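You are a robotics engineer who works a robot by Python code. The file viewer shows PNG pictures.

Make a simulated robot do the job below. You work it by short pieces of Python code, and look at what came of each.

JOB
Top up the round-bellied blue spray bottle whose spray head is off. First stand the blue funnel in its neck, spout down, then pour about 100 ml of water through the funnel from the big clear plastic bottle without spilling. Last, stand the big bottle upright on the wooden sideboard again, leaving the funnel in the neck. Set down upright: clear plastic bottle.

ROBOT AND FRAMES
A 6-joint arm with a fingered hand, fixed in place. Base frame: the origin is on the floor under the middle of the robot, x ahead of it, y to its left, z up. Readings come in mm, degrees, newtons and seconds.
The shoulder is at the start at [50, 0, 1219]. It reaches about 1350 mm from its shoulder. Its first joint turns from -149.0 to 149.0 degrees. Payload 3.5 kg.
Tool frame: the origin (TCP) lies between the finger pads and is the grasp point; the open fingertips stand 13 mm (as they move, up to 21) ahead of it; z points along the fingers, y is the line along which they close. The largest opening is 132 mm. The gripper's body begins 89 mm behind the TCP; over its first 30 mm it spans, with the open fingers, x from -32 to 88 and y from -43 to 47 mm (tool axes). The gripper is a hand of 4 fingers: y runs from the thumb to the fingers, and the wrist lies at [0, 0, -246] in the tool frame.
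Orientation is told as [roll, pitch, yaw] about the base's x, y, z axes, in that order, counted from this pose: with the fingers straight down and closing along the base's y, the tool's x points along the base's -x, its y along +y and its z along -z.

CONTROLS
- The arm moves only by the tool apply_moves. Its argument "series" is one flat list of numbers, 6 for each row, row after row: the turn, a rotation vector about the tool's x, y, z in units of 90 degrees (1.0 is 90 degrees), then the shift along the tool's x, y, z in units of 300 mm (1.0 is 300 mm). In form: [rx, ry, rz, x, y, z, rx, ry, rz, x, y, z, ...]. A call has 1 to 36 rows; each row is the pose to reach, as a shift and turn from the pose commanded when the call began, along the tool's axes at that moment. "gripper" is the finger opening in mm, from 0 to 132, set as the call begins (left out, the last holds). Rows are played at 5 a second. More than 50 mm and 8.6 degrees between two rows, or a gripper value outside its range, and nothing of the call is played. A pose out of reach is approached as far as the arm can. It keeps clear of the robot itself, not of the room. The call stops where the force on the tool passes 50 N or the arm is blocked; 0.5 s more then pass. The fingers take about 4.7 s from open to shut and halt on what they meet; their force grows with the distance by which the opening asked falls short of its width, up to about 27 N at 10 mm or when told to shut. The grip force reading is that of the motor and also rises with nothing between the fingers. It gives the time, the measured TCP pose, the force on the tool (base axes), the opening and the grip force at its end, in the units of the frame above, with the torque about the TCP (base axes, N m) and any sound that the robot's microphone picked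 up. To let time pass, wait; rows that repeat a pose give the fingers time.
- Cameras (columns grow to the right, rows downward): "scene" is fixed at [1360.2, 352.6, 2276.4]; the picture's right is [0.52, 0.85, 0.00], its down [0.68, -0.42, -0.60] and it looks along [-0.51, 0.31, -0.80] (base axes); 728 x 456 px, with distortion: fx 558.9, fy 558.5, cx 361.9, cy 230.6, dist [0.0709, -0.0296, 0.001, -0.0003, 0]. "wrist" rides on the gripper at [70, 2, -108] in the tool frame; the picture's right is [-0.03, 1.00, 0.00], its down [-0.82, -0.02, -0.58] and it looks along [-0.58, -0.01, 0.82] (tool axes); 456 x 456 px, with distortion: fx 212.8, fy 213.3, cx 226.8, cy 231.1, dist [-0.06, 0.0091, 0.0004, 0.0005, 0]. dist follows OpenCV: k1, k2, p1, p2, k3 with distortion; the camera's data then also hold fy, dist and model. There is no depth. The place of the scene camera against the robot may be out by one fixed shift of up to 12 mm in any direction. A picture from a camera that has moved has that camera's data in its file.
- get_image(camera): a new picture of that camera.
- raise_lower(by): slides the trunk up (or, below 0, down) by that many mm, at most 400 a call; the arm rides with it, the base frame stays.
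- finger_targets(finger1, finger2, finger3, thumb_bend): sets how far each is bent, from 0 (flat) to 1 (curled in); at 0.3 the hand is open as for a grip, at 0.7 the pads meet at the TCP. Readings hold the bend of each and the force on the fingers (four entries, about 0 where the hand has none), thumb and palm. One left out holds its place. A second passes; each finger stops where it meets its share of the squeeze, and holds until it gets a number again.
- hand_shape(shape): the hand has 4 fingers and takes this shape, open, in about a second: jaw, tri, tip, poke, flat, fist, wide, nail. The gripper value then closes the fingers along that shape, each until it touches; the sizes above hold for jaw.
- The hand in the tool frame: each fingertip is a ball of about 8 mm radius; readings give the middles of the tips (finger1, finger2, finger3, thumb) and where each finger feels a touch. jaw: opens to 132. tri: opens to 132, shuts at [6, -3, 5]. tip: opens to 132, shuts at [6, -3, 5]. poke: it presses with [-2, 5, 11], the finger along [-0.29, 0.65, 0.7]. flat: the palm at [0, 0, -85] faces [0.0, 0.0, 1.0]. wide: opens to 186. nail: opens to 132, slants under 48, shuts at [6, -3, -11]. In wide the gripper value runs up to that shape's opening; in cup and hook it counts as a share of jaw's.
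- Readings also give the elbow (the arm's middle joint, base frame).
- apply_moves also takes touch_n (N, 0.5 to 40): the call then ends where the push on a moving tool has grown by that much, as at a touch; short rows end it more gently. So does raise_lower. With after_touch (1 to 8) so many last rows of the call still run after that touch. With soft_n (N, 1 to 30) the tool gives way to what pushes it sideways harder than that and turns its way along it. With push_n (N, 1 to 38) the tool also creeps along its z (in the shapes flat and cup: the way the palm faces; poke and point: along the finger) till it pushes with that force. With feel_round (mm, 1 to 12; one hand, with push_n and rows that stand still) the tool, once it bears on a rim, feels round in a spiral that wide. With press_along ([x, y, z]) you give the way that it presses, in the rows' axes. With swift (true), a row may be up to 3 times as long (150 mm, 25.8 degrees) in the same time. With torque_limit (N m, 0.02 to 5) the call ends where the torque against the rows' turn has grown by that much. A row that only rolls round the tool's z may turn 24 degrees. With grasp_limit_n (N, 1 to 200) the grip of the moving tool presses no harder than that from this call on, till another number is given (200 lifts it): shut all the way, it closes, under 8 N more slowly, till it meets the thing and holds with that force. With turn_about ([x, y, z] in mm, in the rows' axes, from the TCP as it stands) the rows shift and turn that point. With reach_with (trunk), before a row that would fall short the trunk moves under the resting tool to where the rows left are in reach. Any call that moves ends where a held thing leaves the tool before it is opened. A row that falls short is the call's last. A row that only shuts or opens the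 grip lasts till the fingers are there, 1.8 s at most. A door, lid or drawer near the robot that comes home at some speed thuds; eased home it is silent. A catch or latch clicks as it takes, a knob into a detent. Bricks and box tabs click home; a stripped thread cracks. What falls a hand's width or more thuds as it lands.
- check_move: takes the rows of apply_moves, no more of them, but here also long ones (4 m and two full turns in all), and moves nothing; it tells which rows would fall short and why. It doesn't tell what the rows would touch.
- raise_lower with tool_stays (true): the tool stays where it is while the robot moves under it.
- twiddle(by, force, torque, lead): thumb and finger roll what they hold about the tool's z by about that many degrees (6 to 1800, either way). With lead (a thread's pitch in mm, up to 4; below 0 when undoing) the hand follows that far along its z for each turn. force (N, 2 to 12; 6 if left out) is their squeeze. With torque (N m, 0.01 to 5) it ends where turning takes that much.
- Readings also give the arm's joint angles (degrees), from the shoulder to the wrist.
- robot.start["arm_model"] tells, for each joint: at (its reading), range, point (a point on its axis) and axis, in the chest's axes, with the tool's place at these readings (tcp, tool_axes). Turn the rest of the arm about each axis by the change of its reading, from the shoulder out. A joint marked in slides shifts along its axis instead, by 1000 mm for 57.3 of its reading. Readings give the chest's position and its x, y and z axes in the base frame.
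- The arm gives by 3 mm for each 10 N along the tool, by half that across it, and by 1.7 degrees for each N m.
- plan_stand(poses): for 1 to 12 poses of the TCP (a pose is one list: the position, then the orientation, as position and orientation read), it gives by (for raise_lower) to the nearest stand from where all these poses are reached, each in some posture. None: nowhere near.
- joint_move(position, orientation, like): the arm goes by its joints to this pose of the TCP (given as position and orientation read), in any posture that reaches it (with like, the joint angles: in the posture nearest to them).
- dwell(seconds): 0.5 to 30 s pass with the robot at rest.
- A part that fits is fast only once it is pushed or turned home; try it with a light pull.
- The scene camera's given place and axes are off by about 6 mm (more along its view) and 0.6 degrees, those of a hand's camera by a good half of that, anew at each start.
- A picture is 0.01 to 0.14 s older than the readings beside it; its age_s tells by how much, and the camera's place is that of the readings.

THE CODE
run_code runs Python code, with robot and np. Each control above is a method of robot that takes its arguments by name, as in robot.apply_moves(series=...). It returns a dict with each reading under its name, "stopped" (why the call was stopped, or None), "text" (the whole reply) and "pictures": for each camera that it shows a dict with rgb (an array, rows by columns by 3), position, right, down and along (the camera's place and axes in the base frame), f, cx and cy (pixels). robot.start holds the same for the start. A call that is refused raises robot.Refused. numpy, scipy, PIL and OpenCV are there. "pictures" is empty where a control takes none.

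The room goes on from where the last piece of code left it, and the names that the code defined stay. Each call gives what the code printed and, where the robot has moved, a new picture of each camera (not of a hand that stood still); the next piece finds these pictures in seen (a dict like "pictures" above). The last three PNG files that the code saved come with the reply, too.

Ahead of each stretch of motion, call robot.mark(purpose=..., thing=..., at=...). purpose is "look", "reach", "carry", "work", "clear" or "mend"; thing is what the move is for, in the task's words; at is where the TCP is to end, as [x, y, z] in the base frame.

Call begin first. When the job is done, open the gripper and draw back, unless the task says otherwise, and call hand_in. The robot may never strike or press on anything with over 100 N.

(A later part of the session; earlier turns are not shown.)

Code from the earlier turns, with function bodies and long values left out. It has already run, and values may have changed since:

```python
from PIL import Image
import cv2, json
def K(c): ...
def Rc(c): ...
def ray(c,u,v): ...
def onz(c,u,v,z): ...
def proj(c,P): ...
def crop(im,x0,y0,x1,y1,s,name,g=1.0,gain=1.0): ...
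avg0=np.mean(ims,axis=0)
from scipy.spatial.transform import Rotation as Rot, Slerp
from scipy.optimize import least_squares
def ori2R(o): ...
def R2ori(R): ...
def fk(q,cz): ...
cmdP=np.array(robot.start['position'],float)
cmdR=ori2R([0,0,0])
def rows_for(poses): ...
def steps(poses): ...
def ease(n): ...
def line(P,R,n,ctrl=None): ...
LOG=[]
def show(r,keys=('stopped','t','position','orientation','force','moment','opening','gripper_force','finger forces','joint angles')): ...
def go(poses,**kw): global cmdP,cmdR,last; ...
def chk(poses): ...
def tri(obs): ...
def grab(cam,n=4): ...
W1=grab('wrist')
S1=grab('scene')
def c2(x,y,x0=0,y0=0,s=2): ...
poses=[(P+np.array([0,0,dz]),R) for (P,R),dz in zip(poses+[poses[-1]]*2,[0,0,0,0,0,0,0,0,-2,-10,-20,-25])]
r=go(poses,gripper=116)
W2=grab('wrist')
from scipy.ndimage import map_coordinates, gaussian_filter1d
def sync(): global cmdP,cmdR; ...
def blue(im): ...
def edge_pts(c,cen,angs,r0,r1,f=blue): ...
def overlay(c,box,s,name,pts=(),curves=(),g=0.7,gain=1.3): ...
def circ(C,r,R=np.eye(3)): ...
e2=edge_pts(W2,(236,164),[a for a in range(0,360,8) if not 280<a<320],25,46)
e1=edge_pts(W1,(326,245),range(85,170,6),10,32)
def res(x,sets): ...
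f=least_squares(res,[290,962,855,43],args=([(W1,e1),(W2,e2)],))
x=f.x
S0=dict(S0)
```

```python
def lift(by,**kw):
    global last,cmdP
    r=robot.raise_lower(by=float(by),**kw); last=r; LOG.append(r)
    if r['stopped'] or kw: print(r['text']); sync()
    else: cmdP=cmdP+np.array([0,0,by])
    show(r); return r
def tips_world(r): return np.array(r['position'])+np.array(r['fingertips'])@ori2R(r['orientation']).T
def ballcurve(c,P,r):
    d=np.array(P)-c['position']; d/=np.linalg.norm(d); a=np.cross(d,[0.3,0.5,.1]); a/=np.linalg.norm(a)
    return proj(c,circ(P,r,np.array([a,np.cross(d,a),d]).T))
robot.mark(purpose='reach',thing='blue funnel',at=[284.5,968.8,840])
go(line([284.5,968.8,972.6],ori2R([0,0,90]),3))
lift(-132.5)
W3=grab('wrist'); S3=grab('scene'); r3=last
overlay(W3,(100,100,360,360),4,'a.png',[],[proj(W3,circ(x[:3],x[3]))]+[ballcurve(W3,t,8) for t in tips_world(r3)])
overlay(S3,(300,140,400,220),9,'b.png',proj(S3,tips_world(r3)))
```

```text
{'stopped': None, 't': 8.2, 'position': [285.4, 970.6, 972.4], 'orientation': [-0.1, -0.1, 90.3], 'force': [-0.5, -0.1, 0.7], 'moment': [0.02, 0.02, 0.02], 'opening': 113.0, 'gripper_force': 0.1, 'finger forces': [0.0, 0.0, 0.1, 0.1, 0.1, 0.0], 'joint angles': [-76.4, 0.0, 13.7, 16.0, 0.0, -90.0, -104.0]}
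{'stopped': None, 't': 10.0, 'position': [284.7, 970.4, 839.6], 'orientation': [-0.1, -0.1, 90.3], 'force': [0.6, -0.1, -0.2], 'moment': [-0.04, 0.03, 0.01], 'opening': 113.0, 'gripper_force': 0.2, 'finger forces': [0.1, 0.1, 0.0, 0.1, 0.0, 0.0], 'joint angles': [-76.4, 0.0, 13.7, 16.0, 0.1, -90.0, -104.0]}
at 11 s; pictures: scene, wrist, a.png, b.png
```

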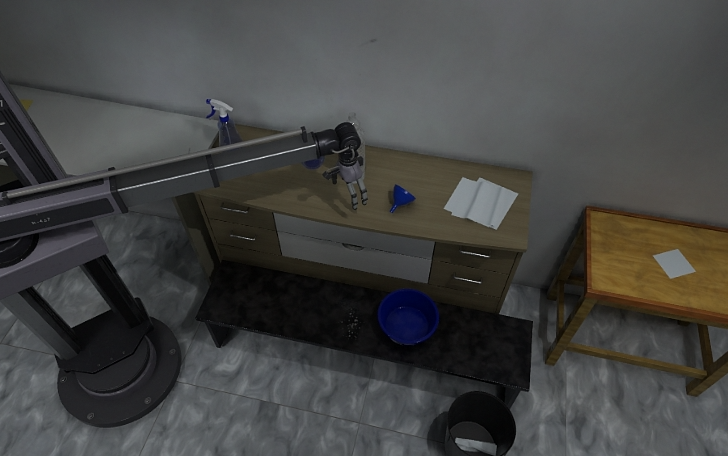

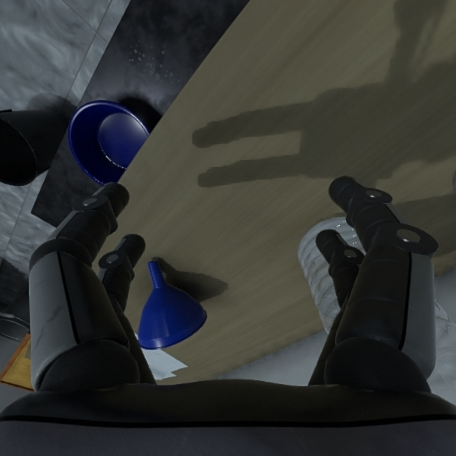

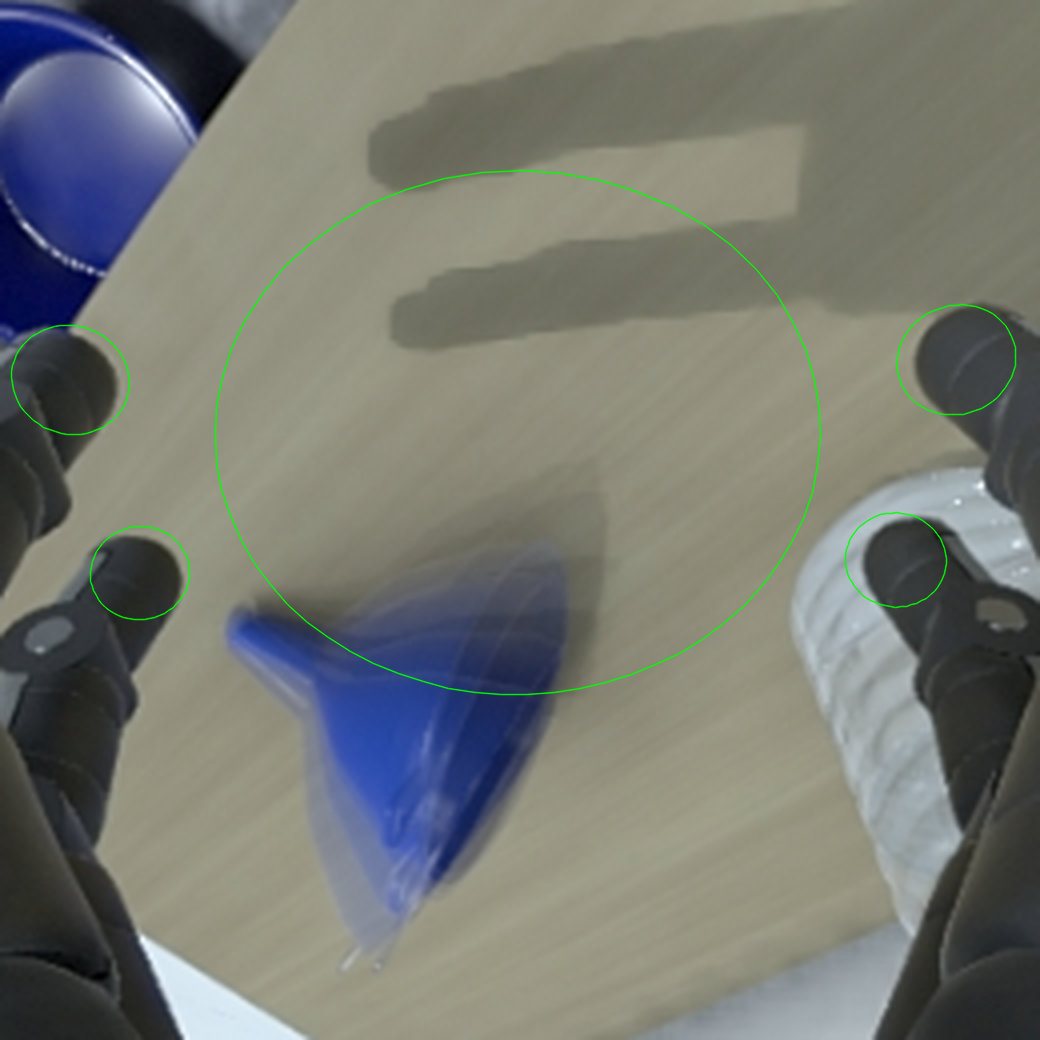

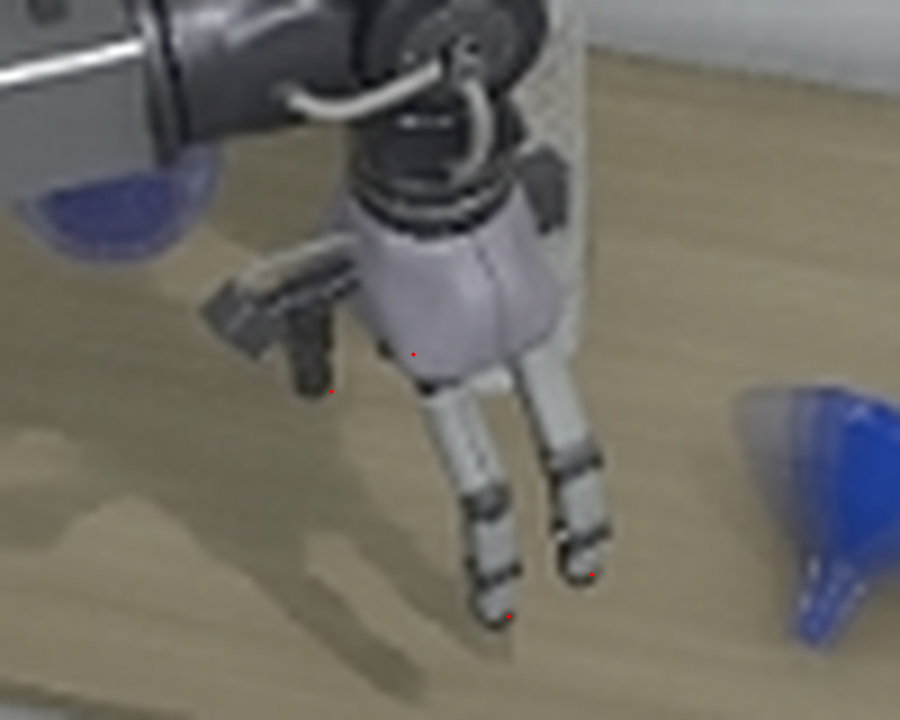

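```python
import time
print(LOG[-1]['text'])
def fcen(c,box):
    x0,y0,x1,y1=box; m=blue(c['rgb'].astype(float))[y0:y1,x0:x1]>25
    ys,xs=np.nonzero(m); return xs.mean()+x0,ys.mean()+y0,len(xs)
for i in range(8):
    g=robot.get_image(camera='scene'); print(g.get('t'),fcen(g['pictures']['scene'],(365,160,445,240))); time.sleep(0.7)
W4=grab('wrist'); S4=grab('scene')
overlay(W4,(110,230,250,370),7,'a.png')
overlay(S4,(365,165,440,230),12,'b.png')
```

```text
t: 10.0
position: [284.7, 970.4, 839.6]
orientation: [-0.1, -0.1, 90.3]
force: [0.6, -0.1, -0.2]
moment: [-0.04, 0.03, 0.01]
opening: 113.0
gripper_force: 0.2
shape: jaw
bend: [0.35, 0.35, 0.35, 0.36]
finger forces: [0.1, 0.1, 0.0, 0.1, 0.0, 0.0]
fingertips: [[17.8, 65.2, 5.4], [-18.3, 64.2, 4.3], [-17.8, -65.0, 4.6], [18.4, -65.6, 4.7]]
joint angles: [-76.4, 0.0, 13.7, 16.0, 0.1, -90.0, -104.0]
elbow: [261.3, 870.4, 1083.7]
trunk travel left (down, up): [-751.0, 219.0]
chest position: [-0.2, 0.9, 1085.2]
chest axes: [[1.0, 0.0, 0.0], [0.0, 1.0, -0.0003], [0.0, 0.0003, 1.0]]
None (np.float64(372.0), np.float64(206.13675213675214), 234)
None (np.float64(371.9914893617021), np.float64(206.17021276595744), 235)
None (np.float64(372.0), np.float64(206.13675213675214), 234)
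None (np.float64(372.0382978723404), np.float64(206.1531914893617), 235)
None (np.float64(372.0), np.float64(206.13675213675214), 234)
None (np.float64(372.0382978723404), np.float64(206.1531914893617), 235)
None (np.float64(372.0171673819743), np.float64(206.1845493562232), 233)
None (np.float64(372.0), np.float64(206.13675213675214), 234)
at 12 s; pictures: a.png, b.png
```

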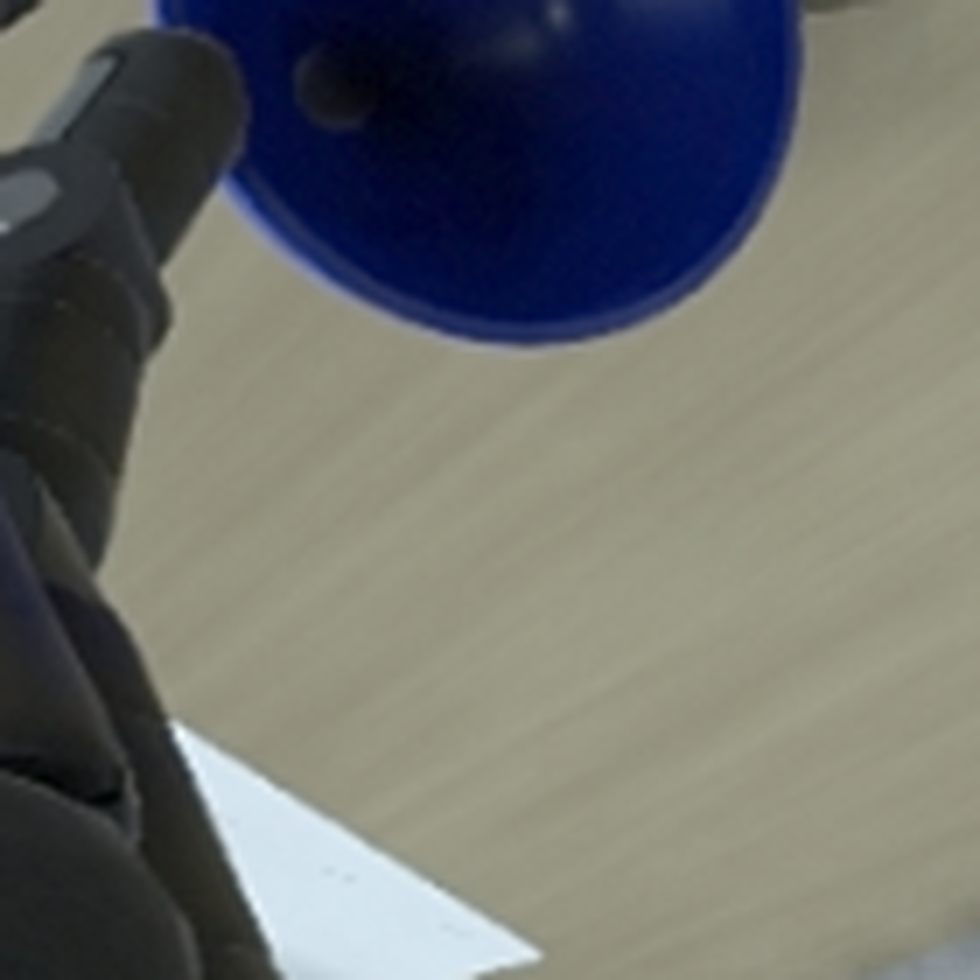

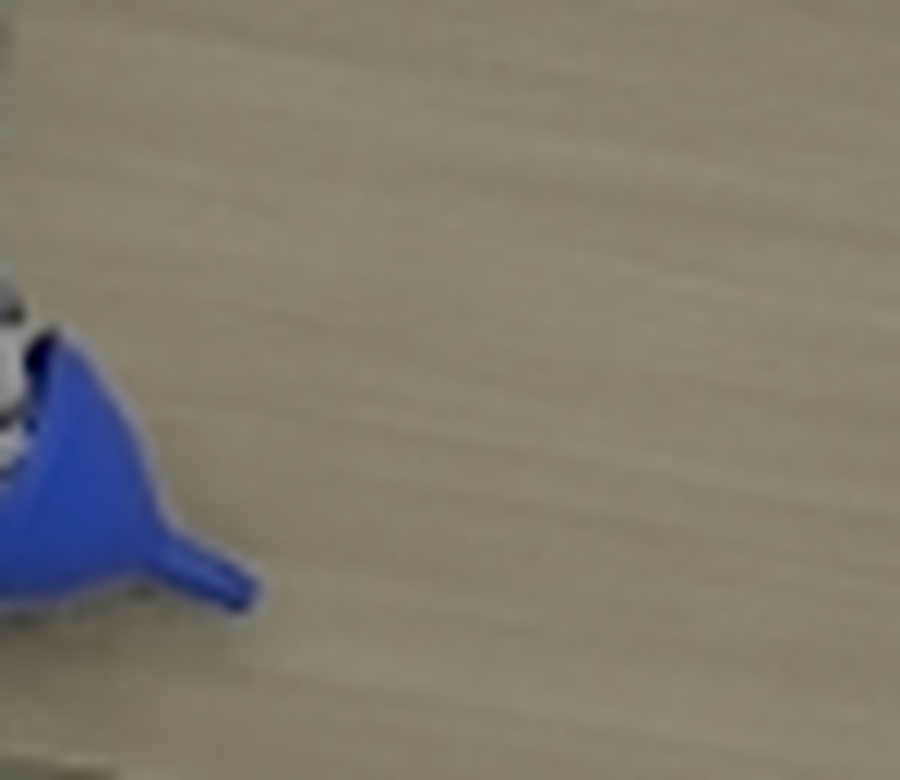

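```python
W4=grab('wrist'); S4=grab('scene')
overlay(W4,(0,0,456,456),2,'a.png')
overlay(W4,(80,150,250,300),6,'c.png')
overlay(S4,(320,160,410,240),11,'b.png')
```

```text
at 12 s; pictures: a.png, c.png, b.png
```

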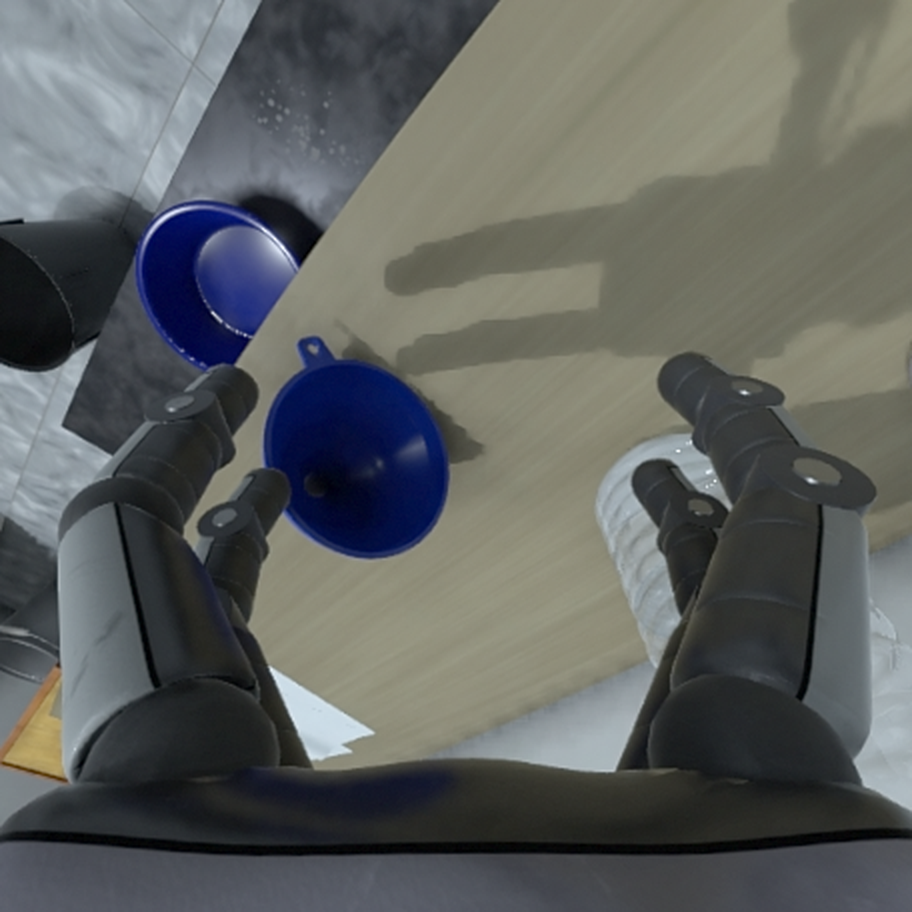

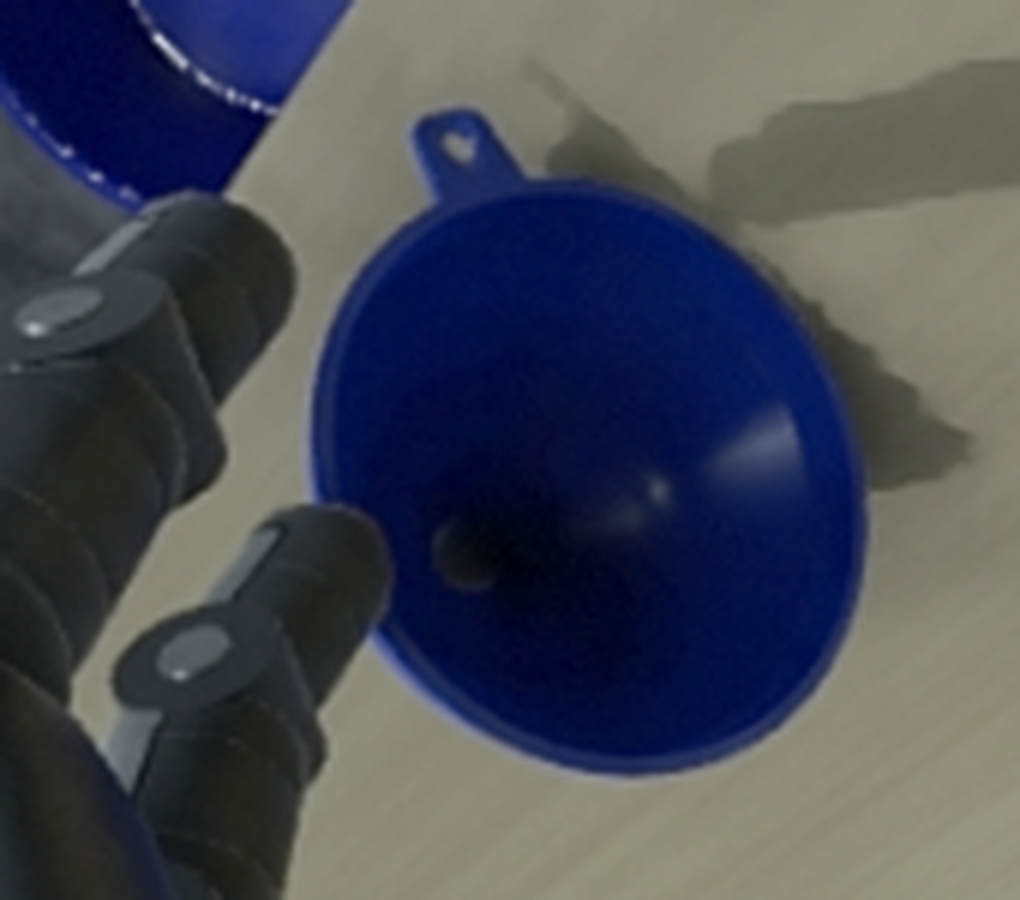

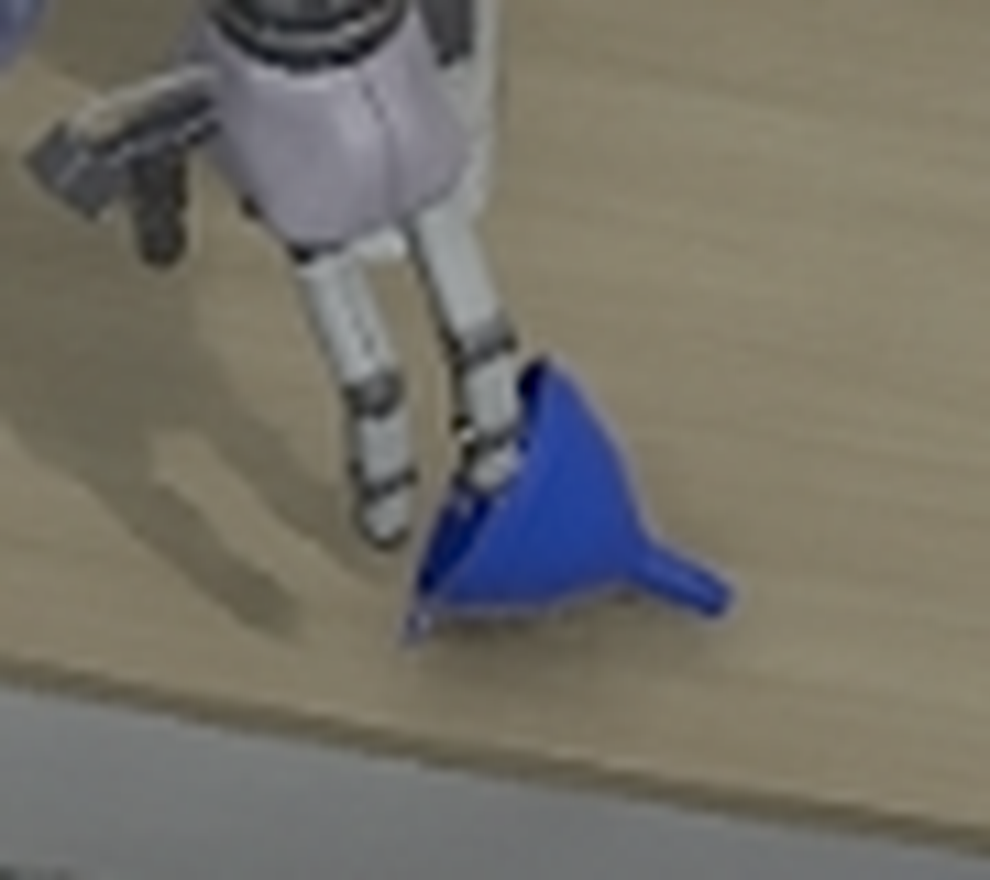

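```python
e4=edge_pts(W4,(178,229),[a for a in range(0,360,6) if not (228<a<268 or 125<a<190)],30,58)
def axisv(az,el): az,el=np.radians([az,el]); return np.array([np.cos(az)*np.cos(el),np.sin(az)*np.cos(el),np.sin(el)])
def onplane(c,u,v,C,n):
    d=ray(c,u,v); o=np.array(c['position']); return o+d*((C-o)@n)/(d@n)
def res2(x,c,e,R=45.2):
    n=axisv(x[3],x[4]); return [np.linalg.norm(onplane(c,u,v,x[:3],n)-x[:3])-R for u,v in e]
for init in [(220,25),(240,60)]:
    f=least_squares(res2,[330,1000,790,*init],args=(W4,e4),loss='soft_l1',f_scale=.3); print(f.x,f.fun.std())
f=least_squares(res2,[330,1000,790,220,25],args=(W4,e4),loss='soft_l1',f_scale=.3)
FC=f.x[:3]; FN=axisv(*f.x[3:])
def frame(n):
    a=np.cross([0.01,0,1],n); a/=np.linalg.norm(a); return np.array([a,np.cross(n,a),n]).T
def funnel_curves(c,C,n,off=(0,0)):
    return [proj(c,circ(C-n*d,r,frame(n)))+off for d,r in [(0,45.2),(8,42),(56,7),(90,5)]]
print('tip',FC-90*FN)
tab=onplane(W4,*c2(445,112,80,150,6),FC,FN); print('tab',tab,(tab-FC)@frame(FN))
for q in [(415,130),(478,112),(438,203),(523,178)]: print((onplane(W4,*c2(*q,80,150,6),FC,FN)-FC)@frame(FN))
overlay(W4,(80,150,250,300),6,'a.png',e4,funnel_curves(W4,FC,FN))
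overlay(S4,(340,180,400,230),16,'b.png',[],funnel_curves(S4,FC,FN,(-1.1,-1.1)))
```

```text
[ 324.  1003.8  794.   223.8   26.7] 0.24504767828960028
[ 332.3 1006.8  797.9  307.8   65.8] 0.21531503904001748
tip [ 382.1 1059.5  753.6]
tab [348.9 959.2 768.4] [ 49.7 -28.3  -0. ]
[ 51.2 -22.4   0. ]
[ 46.2 -32.2  -0. ]
[ 42.7 -15.1  -0. ]
[ 35.6 -28.2  -0. ]
at 12 s; pictures: a.png, b.png
```

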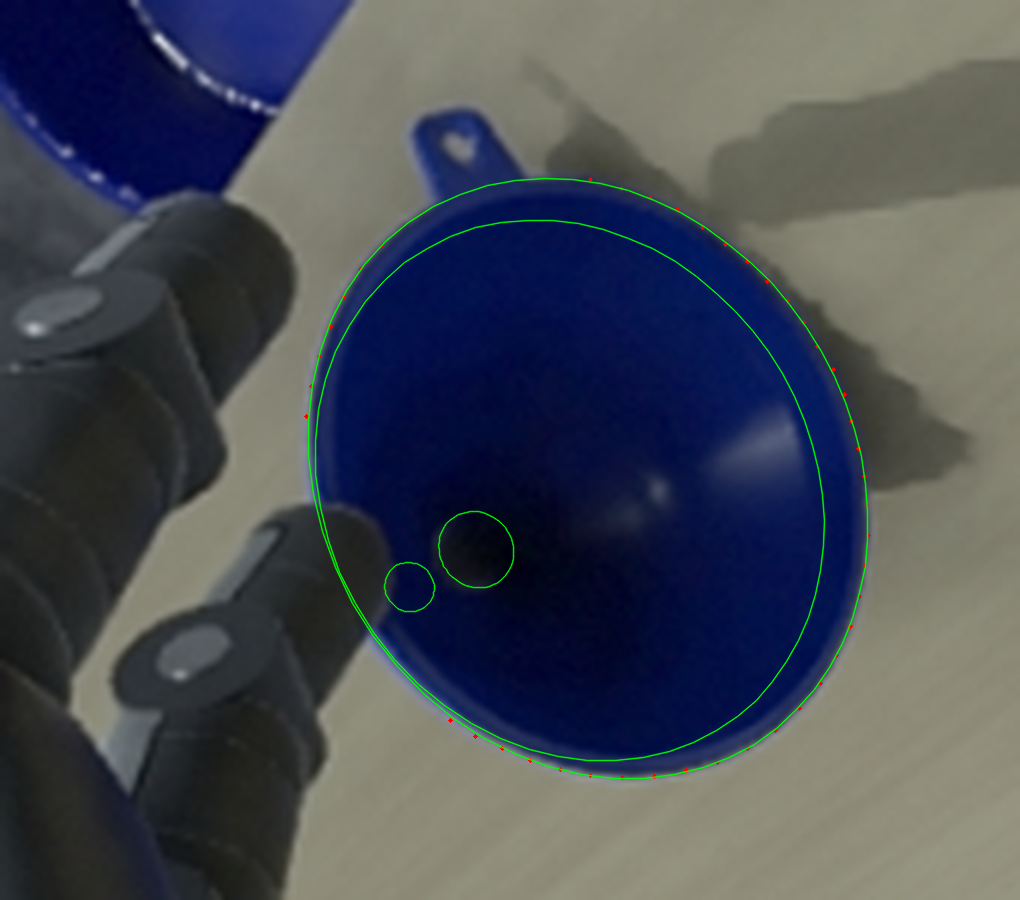

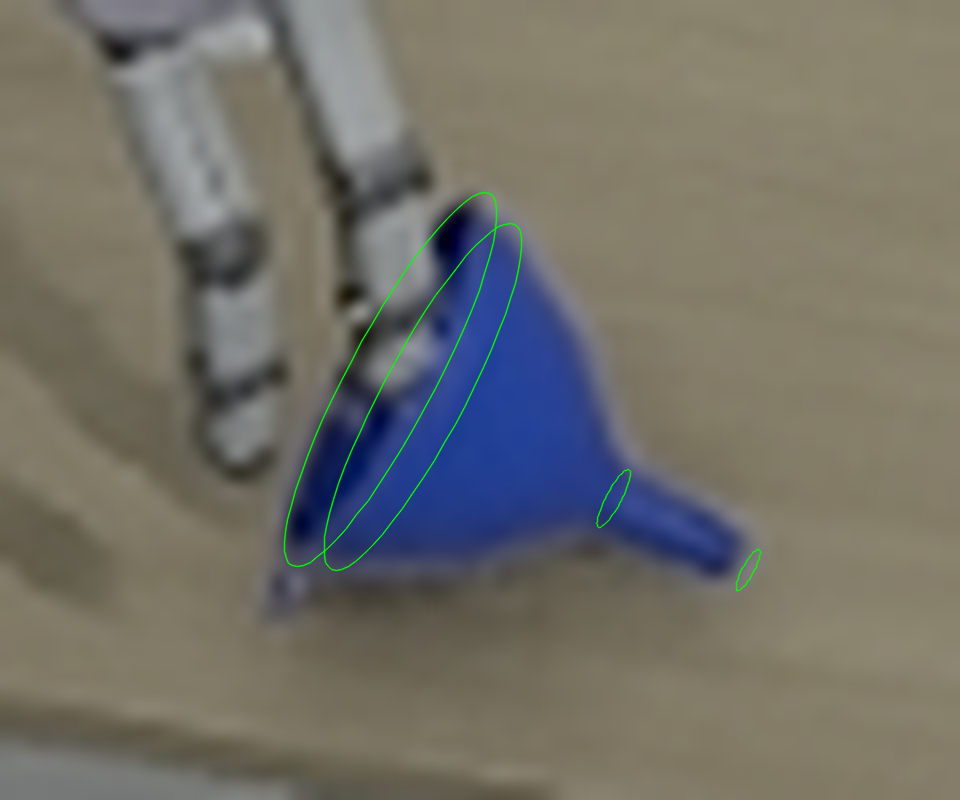

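```python
LW=246.4
def level(poses):
    cz=cmdP[2]-LW*cmdR[2,2]
    return [(np.array([P[0],P[1],cz+LW*R[2,2]]),R) for P,R in poses]
poses=level(line([288,930,0],ori2R([0,-60,52]),18,ctrl=[[265,935,0]]))
print(steps(poses),chk(poses),poses[-1][0])
rim=circ(FC,45.2,frame(FN))
for P,R in poses[:7]:
    T=P+np.array(last['fingertips'])@R.T
    print(np.array([np.linalg.norm(rim-t,axis=1).min() for t in T]))
```

```text
(np.float64(14.044895196604855), np.float64(6.083043026239539)) every row is in reach [288.  930.  963.3]
[119.   97.4  14.6  40.1]
[119.6  98.1  17.1  42.2]
[120.5  99.3  21.   45.8]
[121.8 100.9  26.8  50.9]
[123.4 103.2  34.5  57.5]
[125.4 106.   44.   65.3]
[127.7 109.4  55.4  74.2]
at 12 s; pictures: scene, wrist
```

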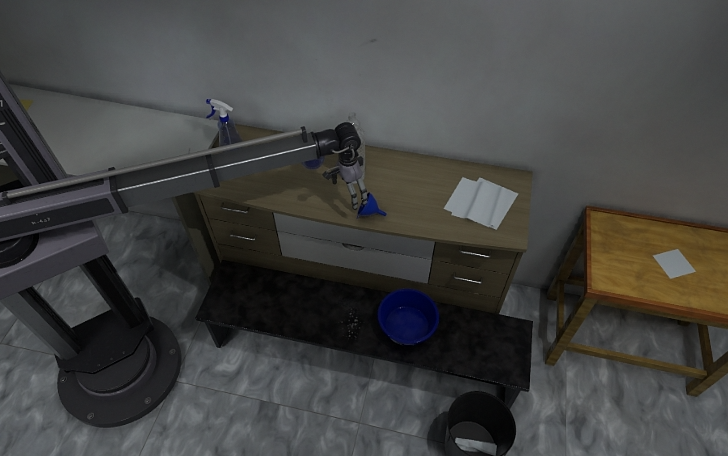

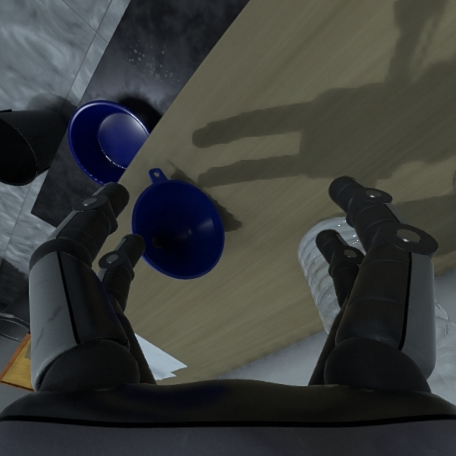

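```python
robot.mark(purpose='mend',thing='blue funnel',at=[324,1004,794])
go(poses)
W5=grab('wrist'); S5=grab('scene'); r5=last
overlay(W5,(0,0,456,456),2,'a.png',[],funnel_curves(W5,FC,FN))
overlay(S5,(280,120,410,240),8,'b.png')
```

```text
{'stopped': None, 't': 16.5, 'position': [290.0, 930.3, 962.5], 'orientation': [-0.1, -59.9, 52.1], 'force': [-0.8, -0.4, 0.1], 'moment': [0.01, -0.02, -0.05], 'opening': 113.0, 'gripper_force': 0.0, 'finger forces': [0.0, 0.0, 0.0, 0.1, 0.0, 0.0], 'joint angles': [-81.9, 0.0, 7.2, 9.4, -40.7, -41.3, -41.1]}
at 17 s; pictures: scene, wrist, a.png, b.png
```

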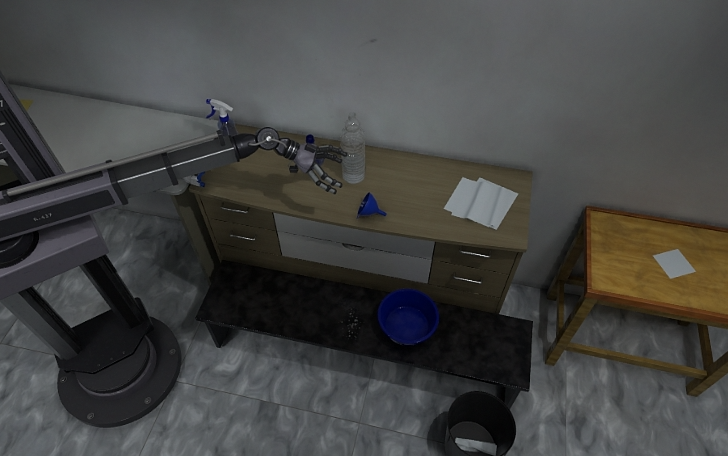

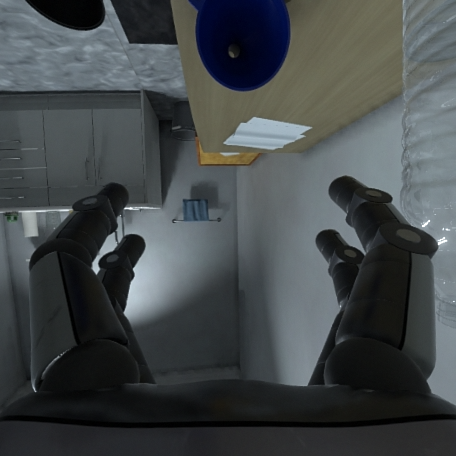

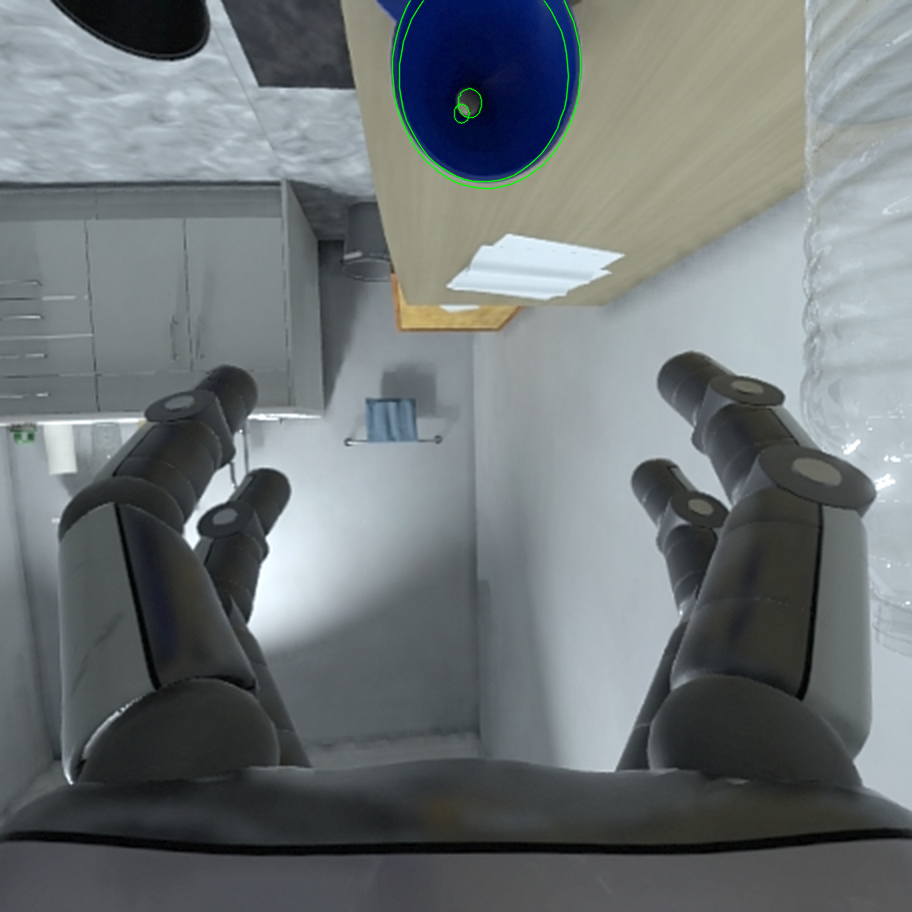

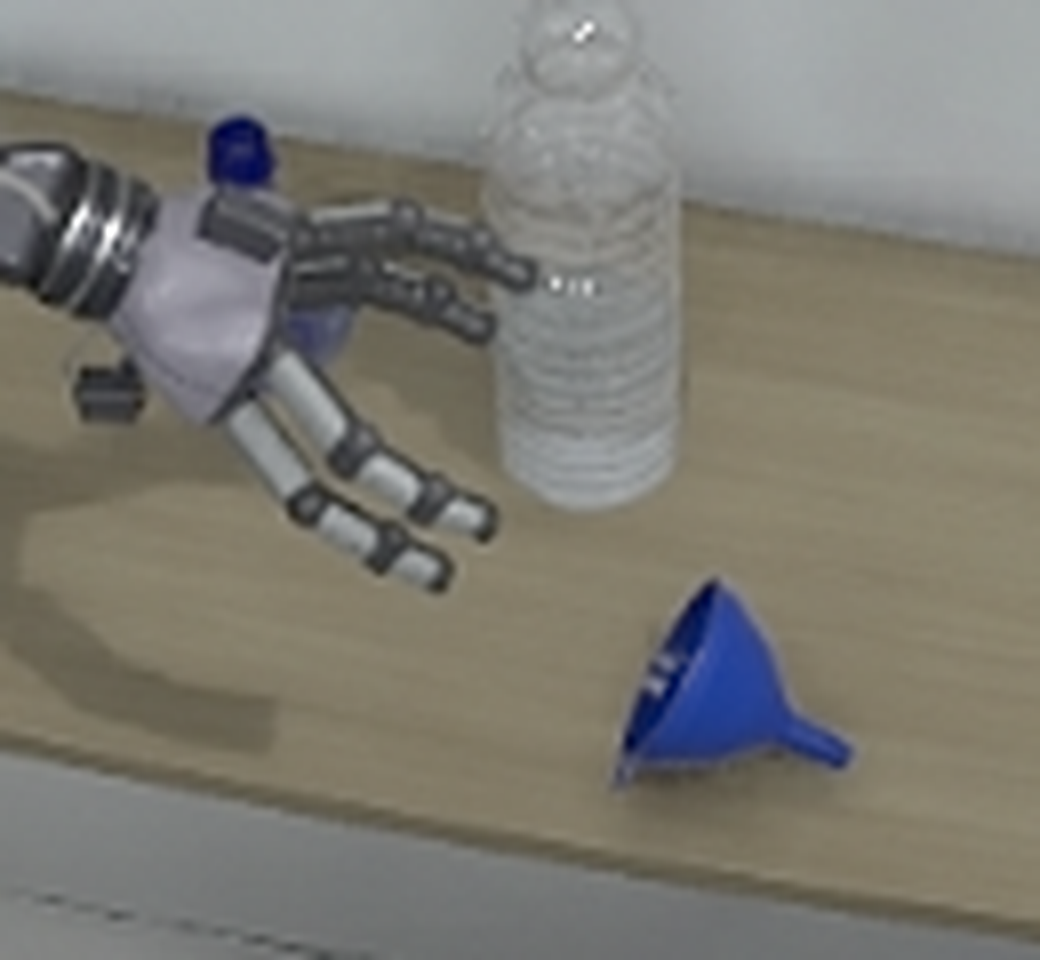

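```python
e5=edge_pts(W5,(243,40),[a for a in range(-25,200,6)],30,62)
def camfix(c,d):
    c=dict(c); M=Rc(c); c['position']=np.array(c['position'])+M@d[:3]
    M=M@Rot.from_rotvec(np.radians(d[3:6])).as_matrix(); c['right'],c['down'],c['along']=M.T; return c
def rimres(c,e,C,n,R): return np.array([np.linalg.norm(onplane(c,u,v,C,n)-C)-R for u,v in e])
def resb(x):
    d=x[9:15]; n=axisv(x[3],x[4]); up=np.array([0,0,1.])
    return np.concatenate([rimres(camfix(W4,d),e4,x[:3],n,x[5]),rimres(camfix(W5,d),e5,x[:3],n,x[5]),rimres(camfix(W1,d),e1,x[6:9],up,x[5]),rimres(camfix(W2,d),e2,x[6:9],up,x[5]),d[:3]/2.5*2,d[3:]/0.3*2])
f=least_squares(resb,[*FC,223.8,26.7,45.2,284.5,968.8,840,0,0,0,0,0,0]); 
with np.printoptions(precision=2): print(f.x,f.fun.std())
f2=least_squares(lambda x:np.concatenate([rimres(W4,e4,x[:3],axisv(x[3],x[4]),x[5]),rimres(W5,e5,x[:3],axisv(x[3],x[4]),x[5])]),[*FC,223.8,26.7,45.2]); print(f2.x,f2.fun.std())
overlay(W5,(170,0,310,110),7,'a.png',e5,funnel_curves(W5,f2.x[:3],axisv(*f2.x[3:5])))
overlay(W5,(370,0,456,340),3,'b.png',g=1.3,gain=1.6)
overlay(S5,(280,130,370,205),11,'c.png',proj(S5,tips_world(r5)))
print(r5['text']); print(fk(r5['joint angles'],r5['chest position'][2])[0])
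```

```text
[ 323.13 1004.48  791.67  224.1    27.09   45.2   283.28  969.13  838.62
    0.89   -0.68    1.6     0.02    0.07    0.07] 0.2236679372754839
[ 325.9 1007.   788.7  225.2   27.8   46.2] 0.5368349303168573
t: 16.5
position: [290.0, 930.3, 962.5]
orientation: [-0.1, -59.9, 52.1]
force: [-0.8, -0.4, 0.1]
moment: [0.01, -0.02, -0.05]
opening: 113.0
gripper_force: 0.0
shape: jaw
bend: [0.35, 0.35, 0.35, 0.36]
finger forces: [0.0, 0.0, 0.0, 0.1, 0.0, 0.0]
fingertips: [[17.8, 65.2, 5.4], [-18.3, 64.2, 4.3], [-17.8, -65.0, 4.6], [18.4, -65.6, 4.7]]
joint angles: [-81.9, 0.0, 7.2, 9.4, -40.7, -41.3, -41.1]
elbow: [143.3, 663.9, 1085.1]
joints allow a turn about the tool's z of: [210.0, -130.0]
trunk travel left (down, up): [-751.0, 219.0]
chest position: [-0.2, 0.6, 1085.6]
chest axes: [[1.0, 0.0, 0.0], [0.0, 1.0, 0.0], [0.0, 0.0, 1.0]]
[289.4 930.4 962.3]
at 17 s; pictures: a.png, b.png, c.png
```

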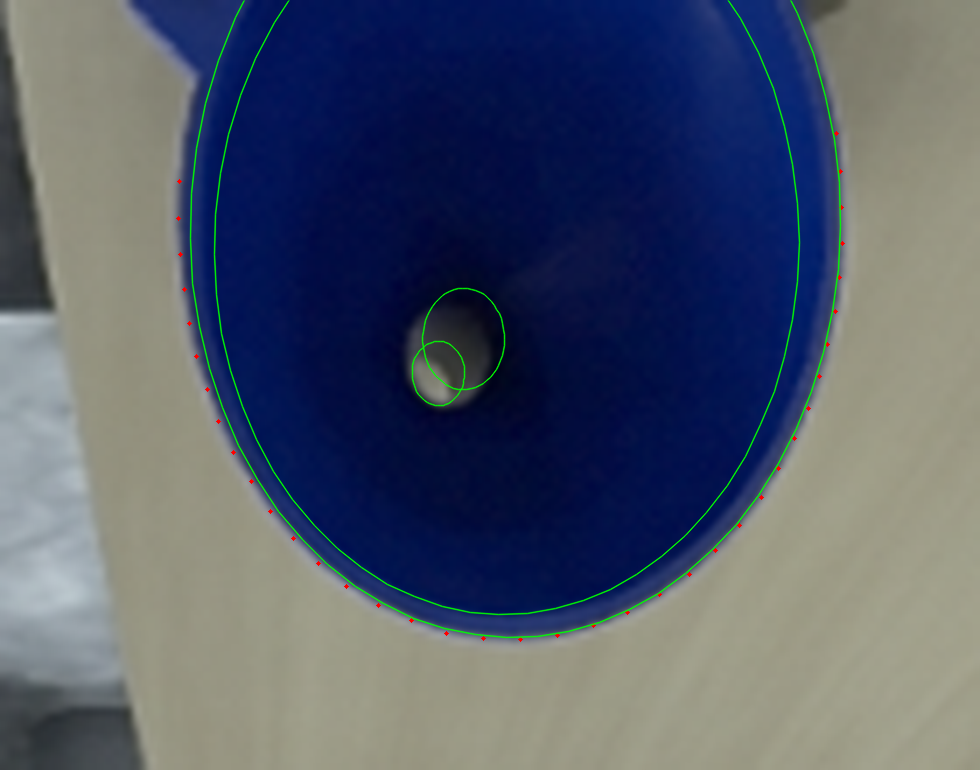

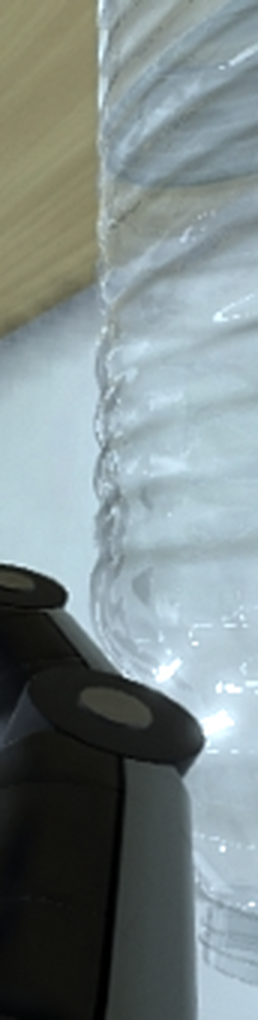

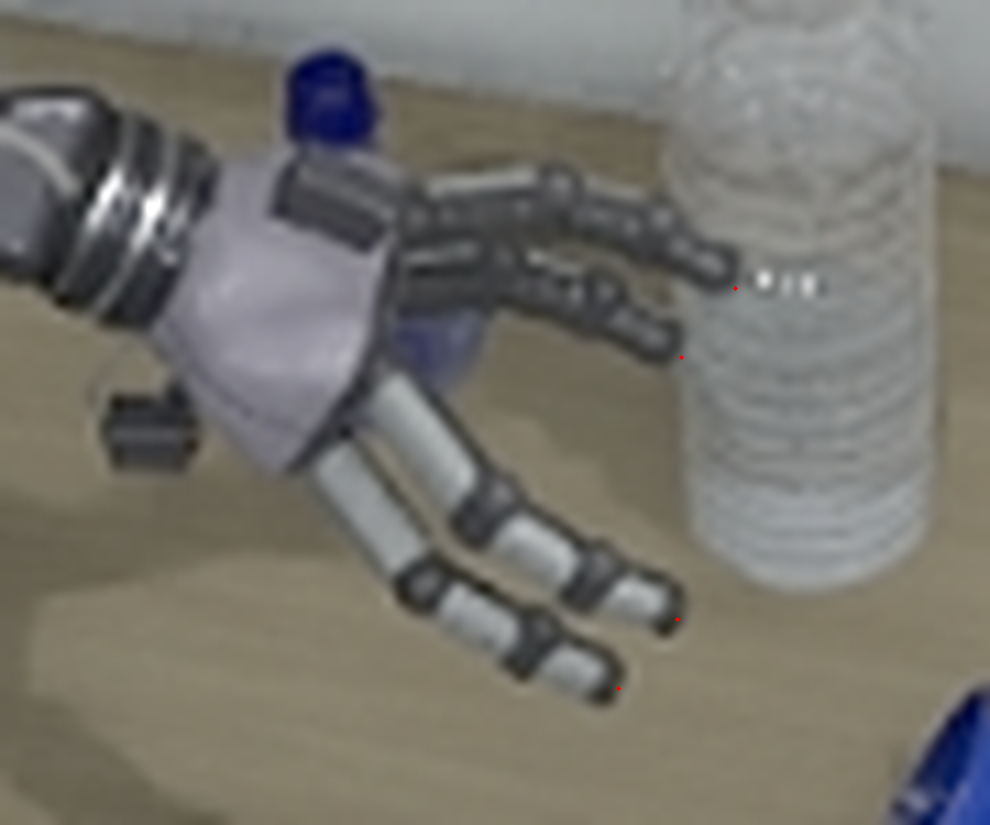

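```python
dcam=f.x[9:15].copy(); FC=f.x[:3].copy(); FN=axisv(*f.x[3:5])
lift(-120)
r=lift(797-last['position'][2],touch_n=5)
W6=grab('wrist'); S6=grab('scene'); r6=last
overlay(W6,(100,130,380,340),4,'a.png',[],funnel_curves(camfix(W6,dcam),FC,FN))
overlay(S6,(270,130,400,240),8,'b.png')
```

```text
{'stopped': None, 't': 18.2, 'position': [289.1, 929.7, 841.1], 'orientation': [0.0, -59.9, 52.1], 'force': [-0.1, -0.4, 0.6], 'moment': [0.01, 0.0, -0.01], 'opening': 113.0, 'gripper_force': 0.1, 'finger forces': [0.1, 0.0, 0.1, 0.0, 0.0, 0.0], 'joint angles': [-81.9, 0.0, 7.2, 9.4, -40.8, -41.2, -41.1]}
t: 21.4
position: [289.3, 930.1, 800.1]
orientation: [-0.2, -60.0, 52.2]
force: [0.6, -0.4, -0.4]
moment: [-0.03, -0.01, 0.02]
opening: 113.0
gripper_force: 0.1
shape: jaw
bend: [0.35, 0.35, 0.35, 0.36]
finger forces: [0.0, 0.1, 0.0, 0.0, 0.0, 0.1]
fingertips: [[17.8, 65.2, 5.4], [-18.3, 64.2, 4.3], [-17.8, -65.0, 4.6], [18.4, -65.6, 4.7]]
joint angles: [-81.9, 0.0, 7.2, 9.4, -40.7, -41.3, -41.2]
elbow: [146.2, 662.7, 923.8]
trunk travel left (down, up): [-587.0, 383.0]
chest position: [0.3, -0.0, 923.0]
chest axes: [[1.0, 0.0, 0.0], [0.0, 1.0, 0.0], [0.0, 0.0, 1.0]]
{'stopped': None, 't': 21.4, 'position': [289.3, 930.1, 800.1], 'orientation': [-0.2, -60.0, 52.2], 'force': [0.6, -0.4, -0.4], 'moment': [-0.03, -0.01, 0.02], 'opening': 113.0, 'gripper_force': 0.1, 'finger forces': [0.0, 0.1, 0.0, 0.0, 0.0, 0.1], 'joint angles': [-81.9, 0.0, 7.2, 9.4, -40.7, -41.3, -41.2]}
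at 21 s; pictures: scene, wrist, a.png, b.png
```

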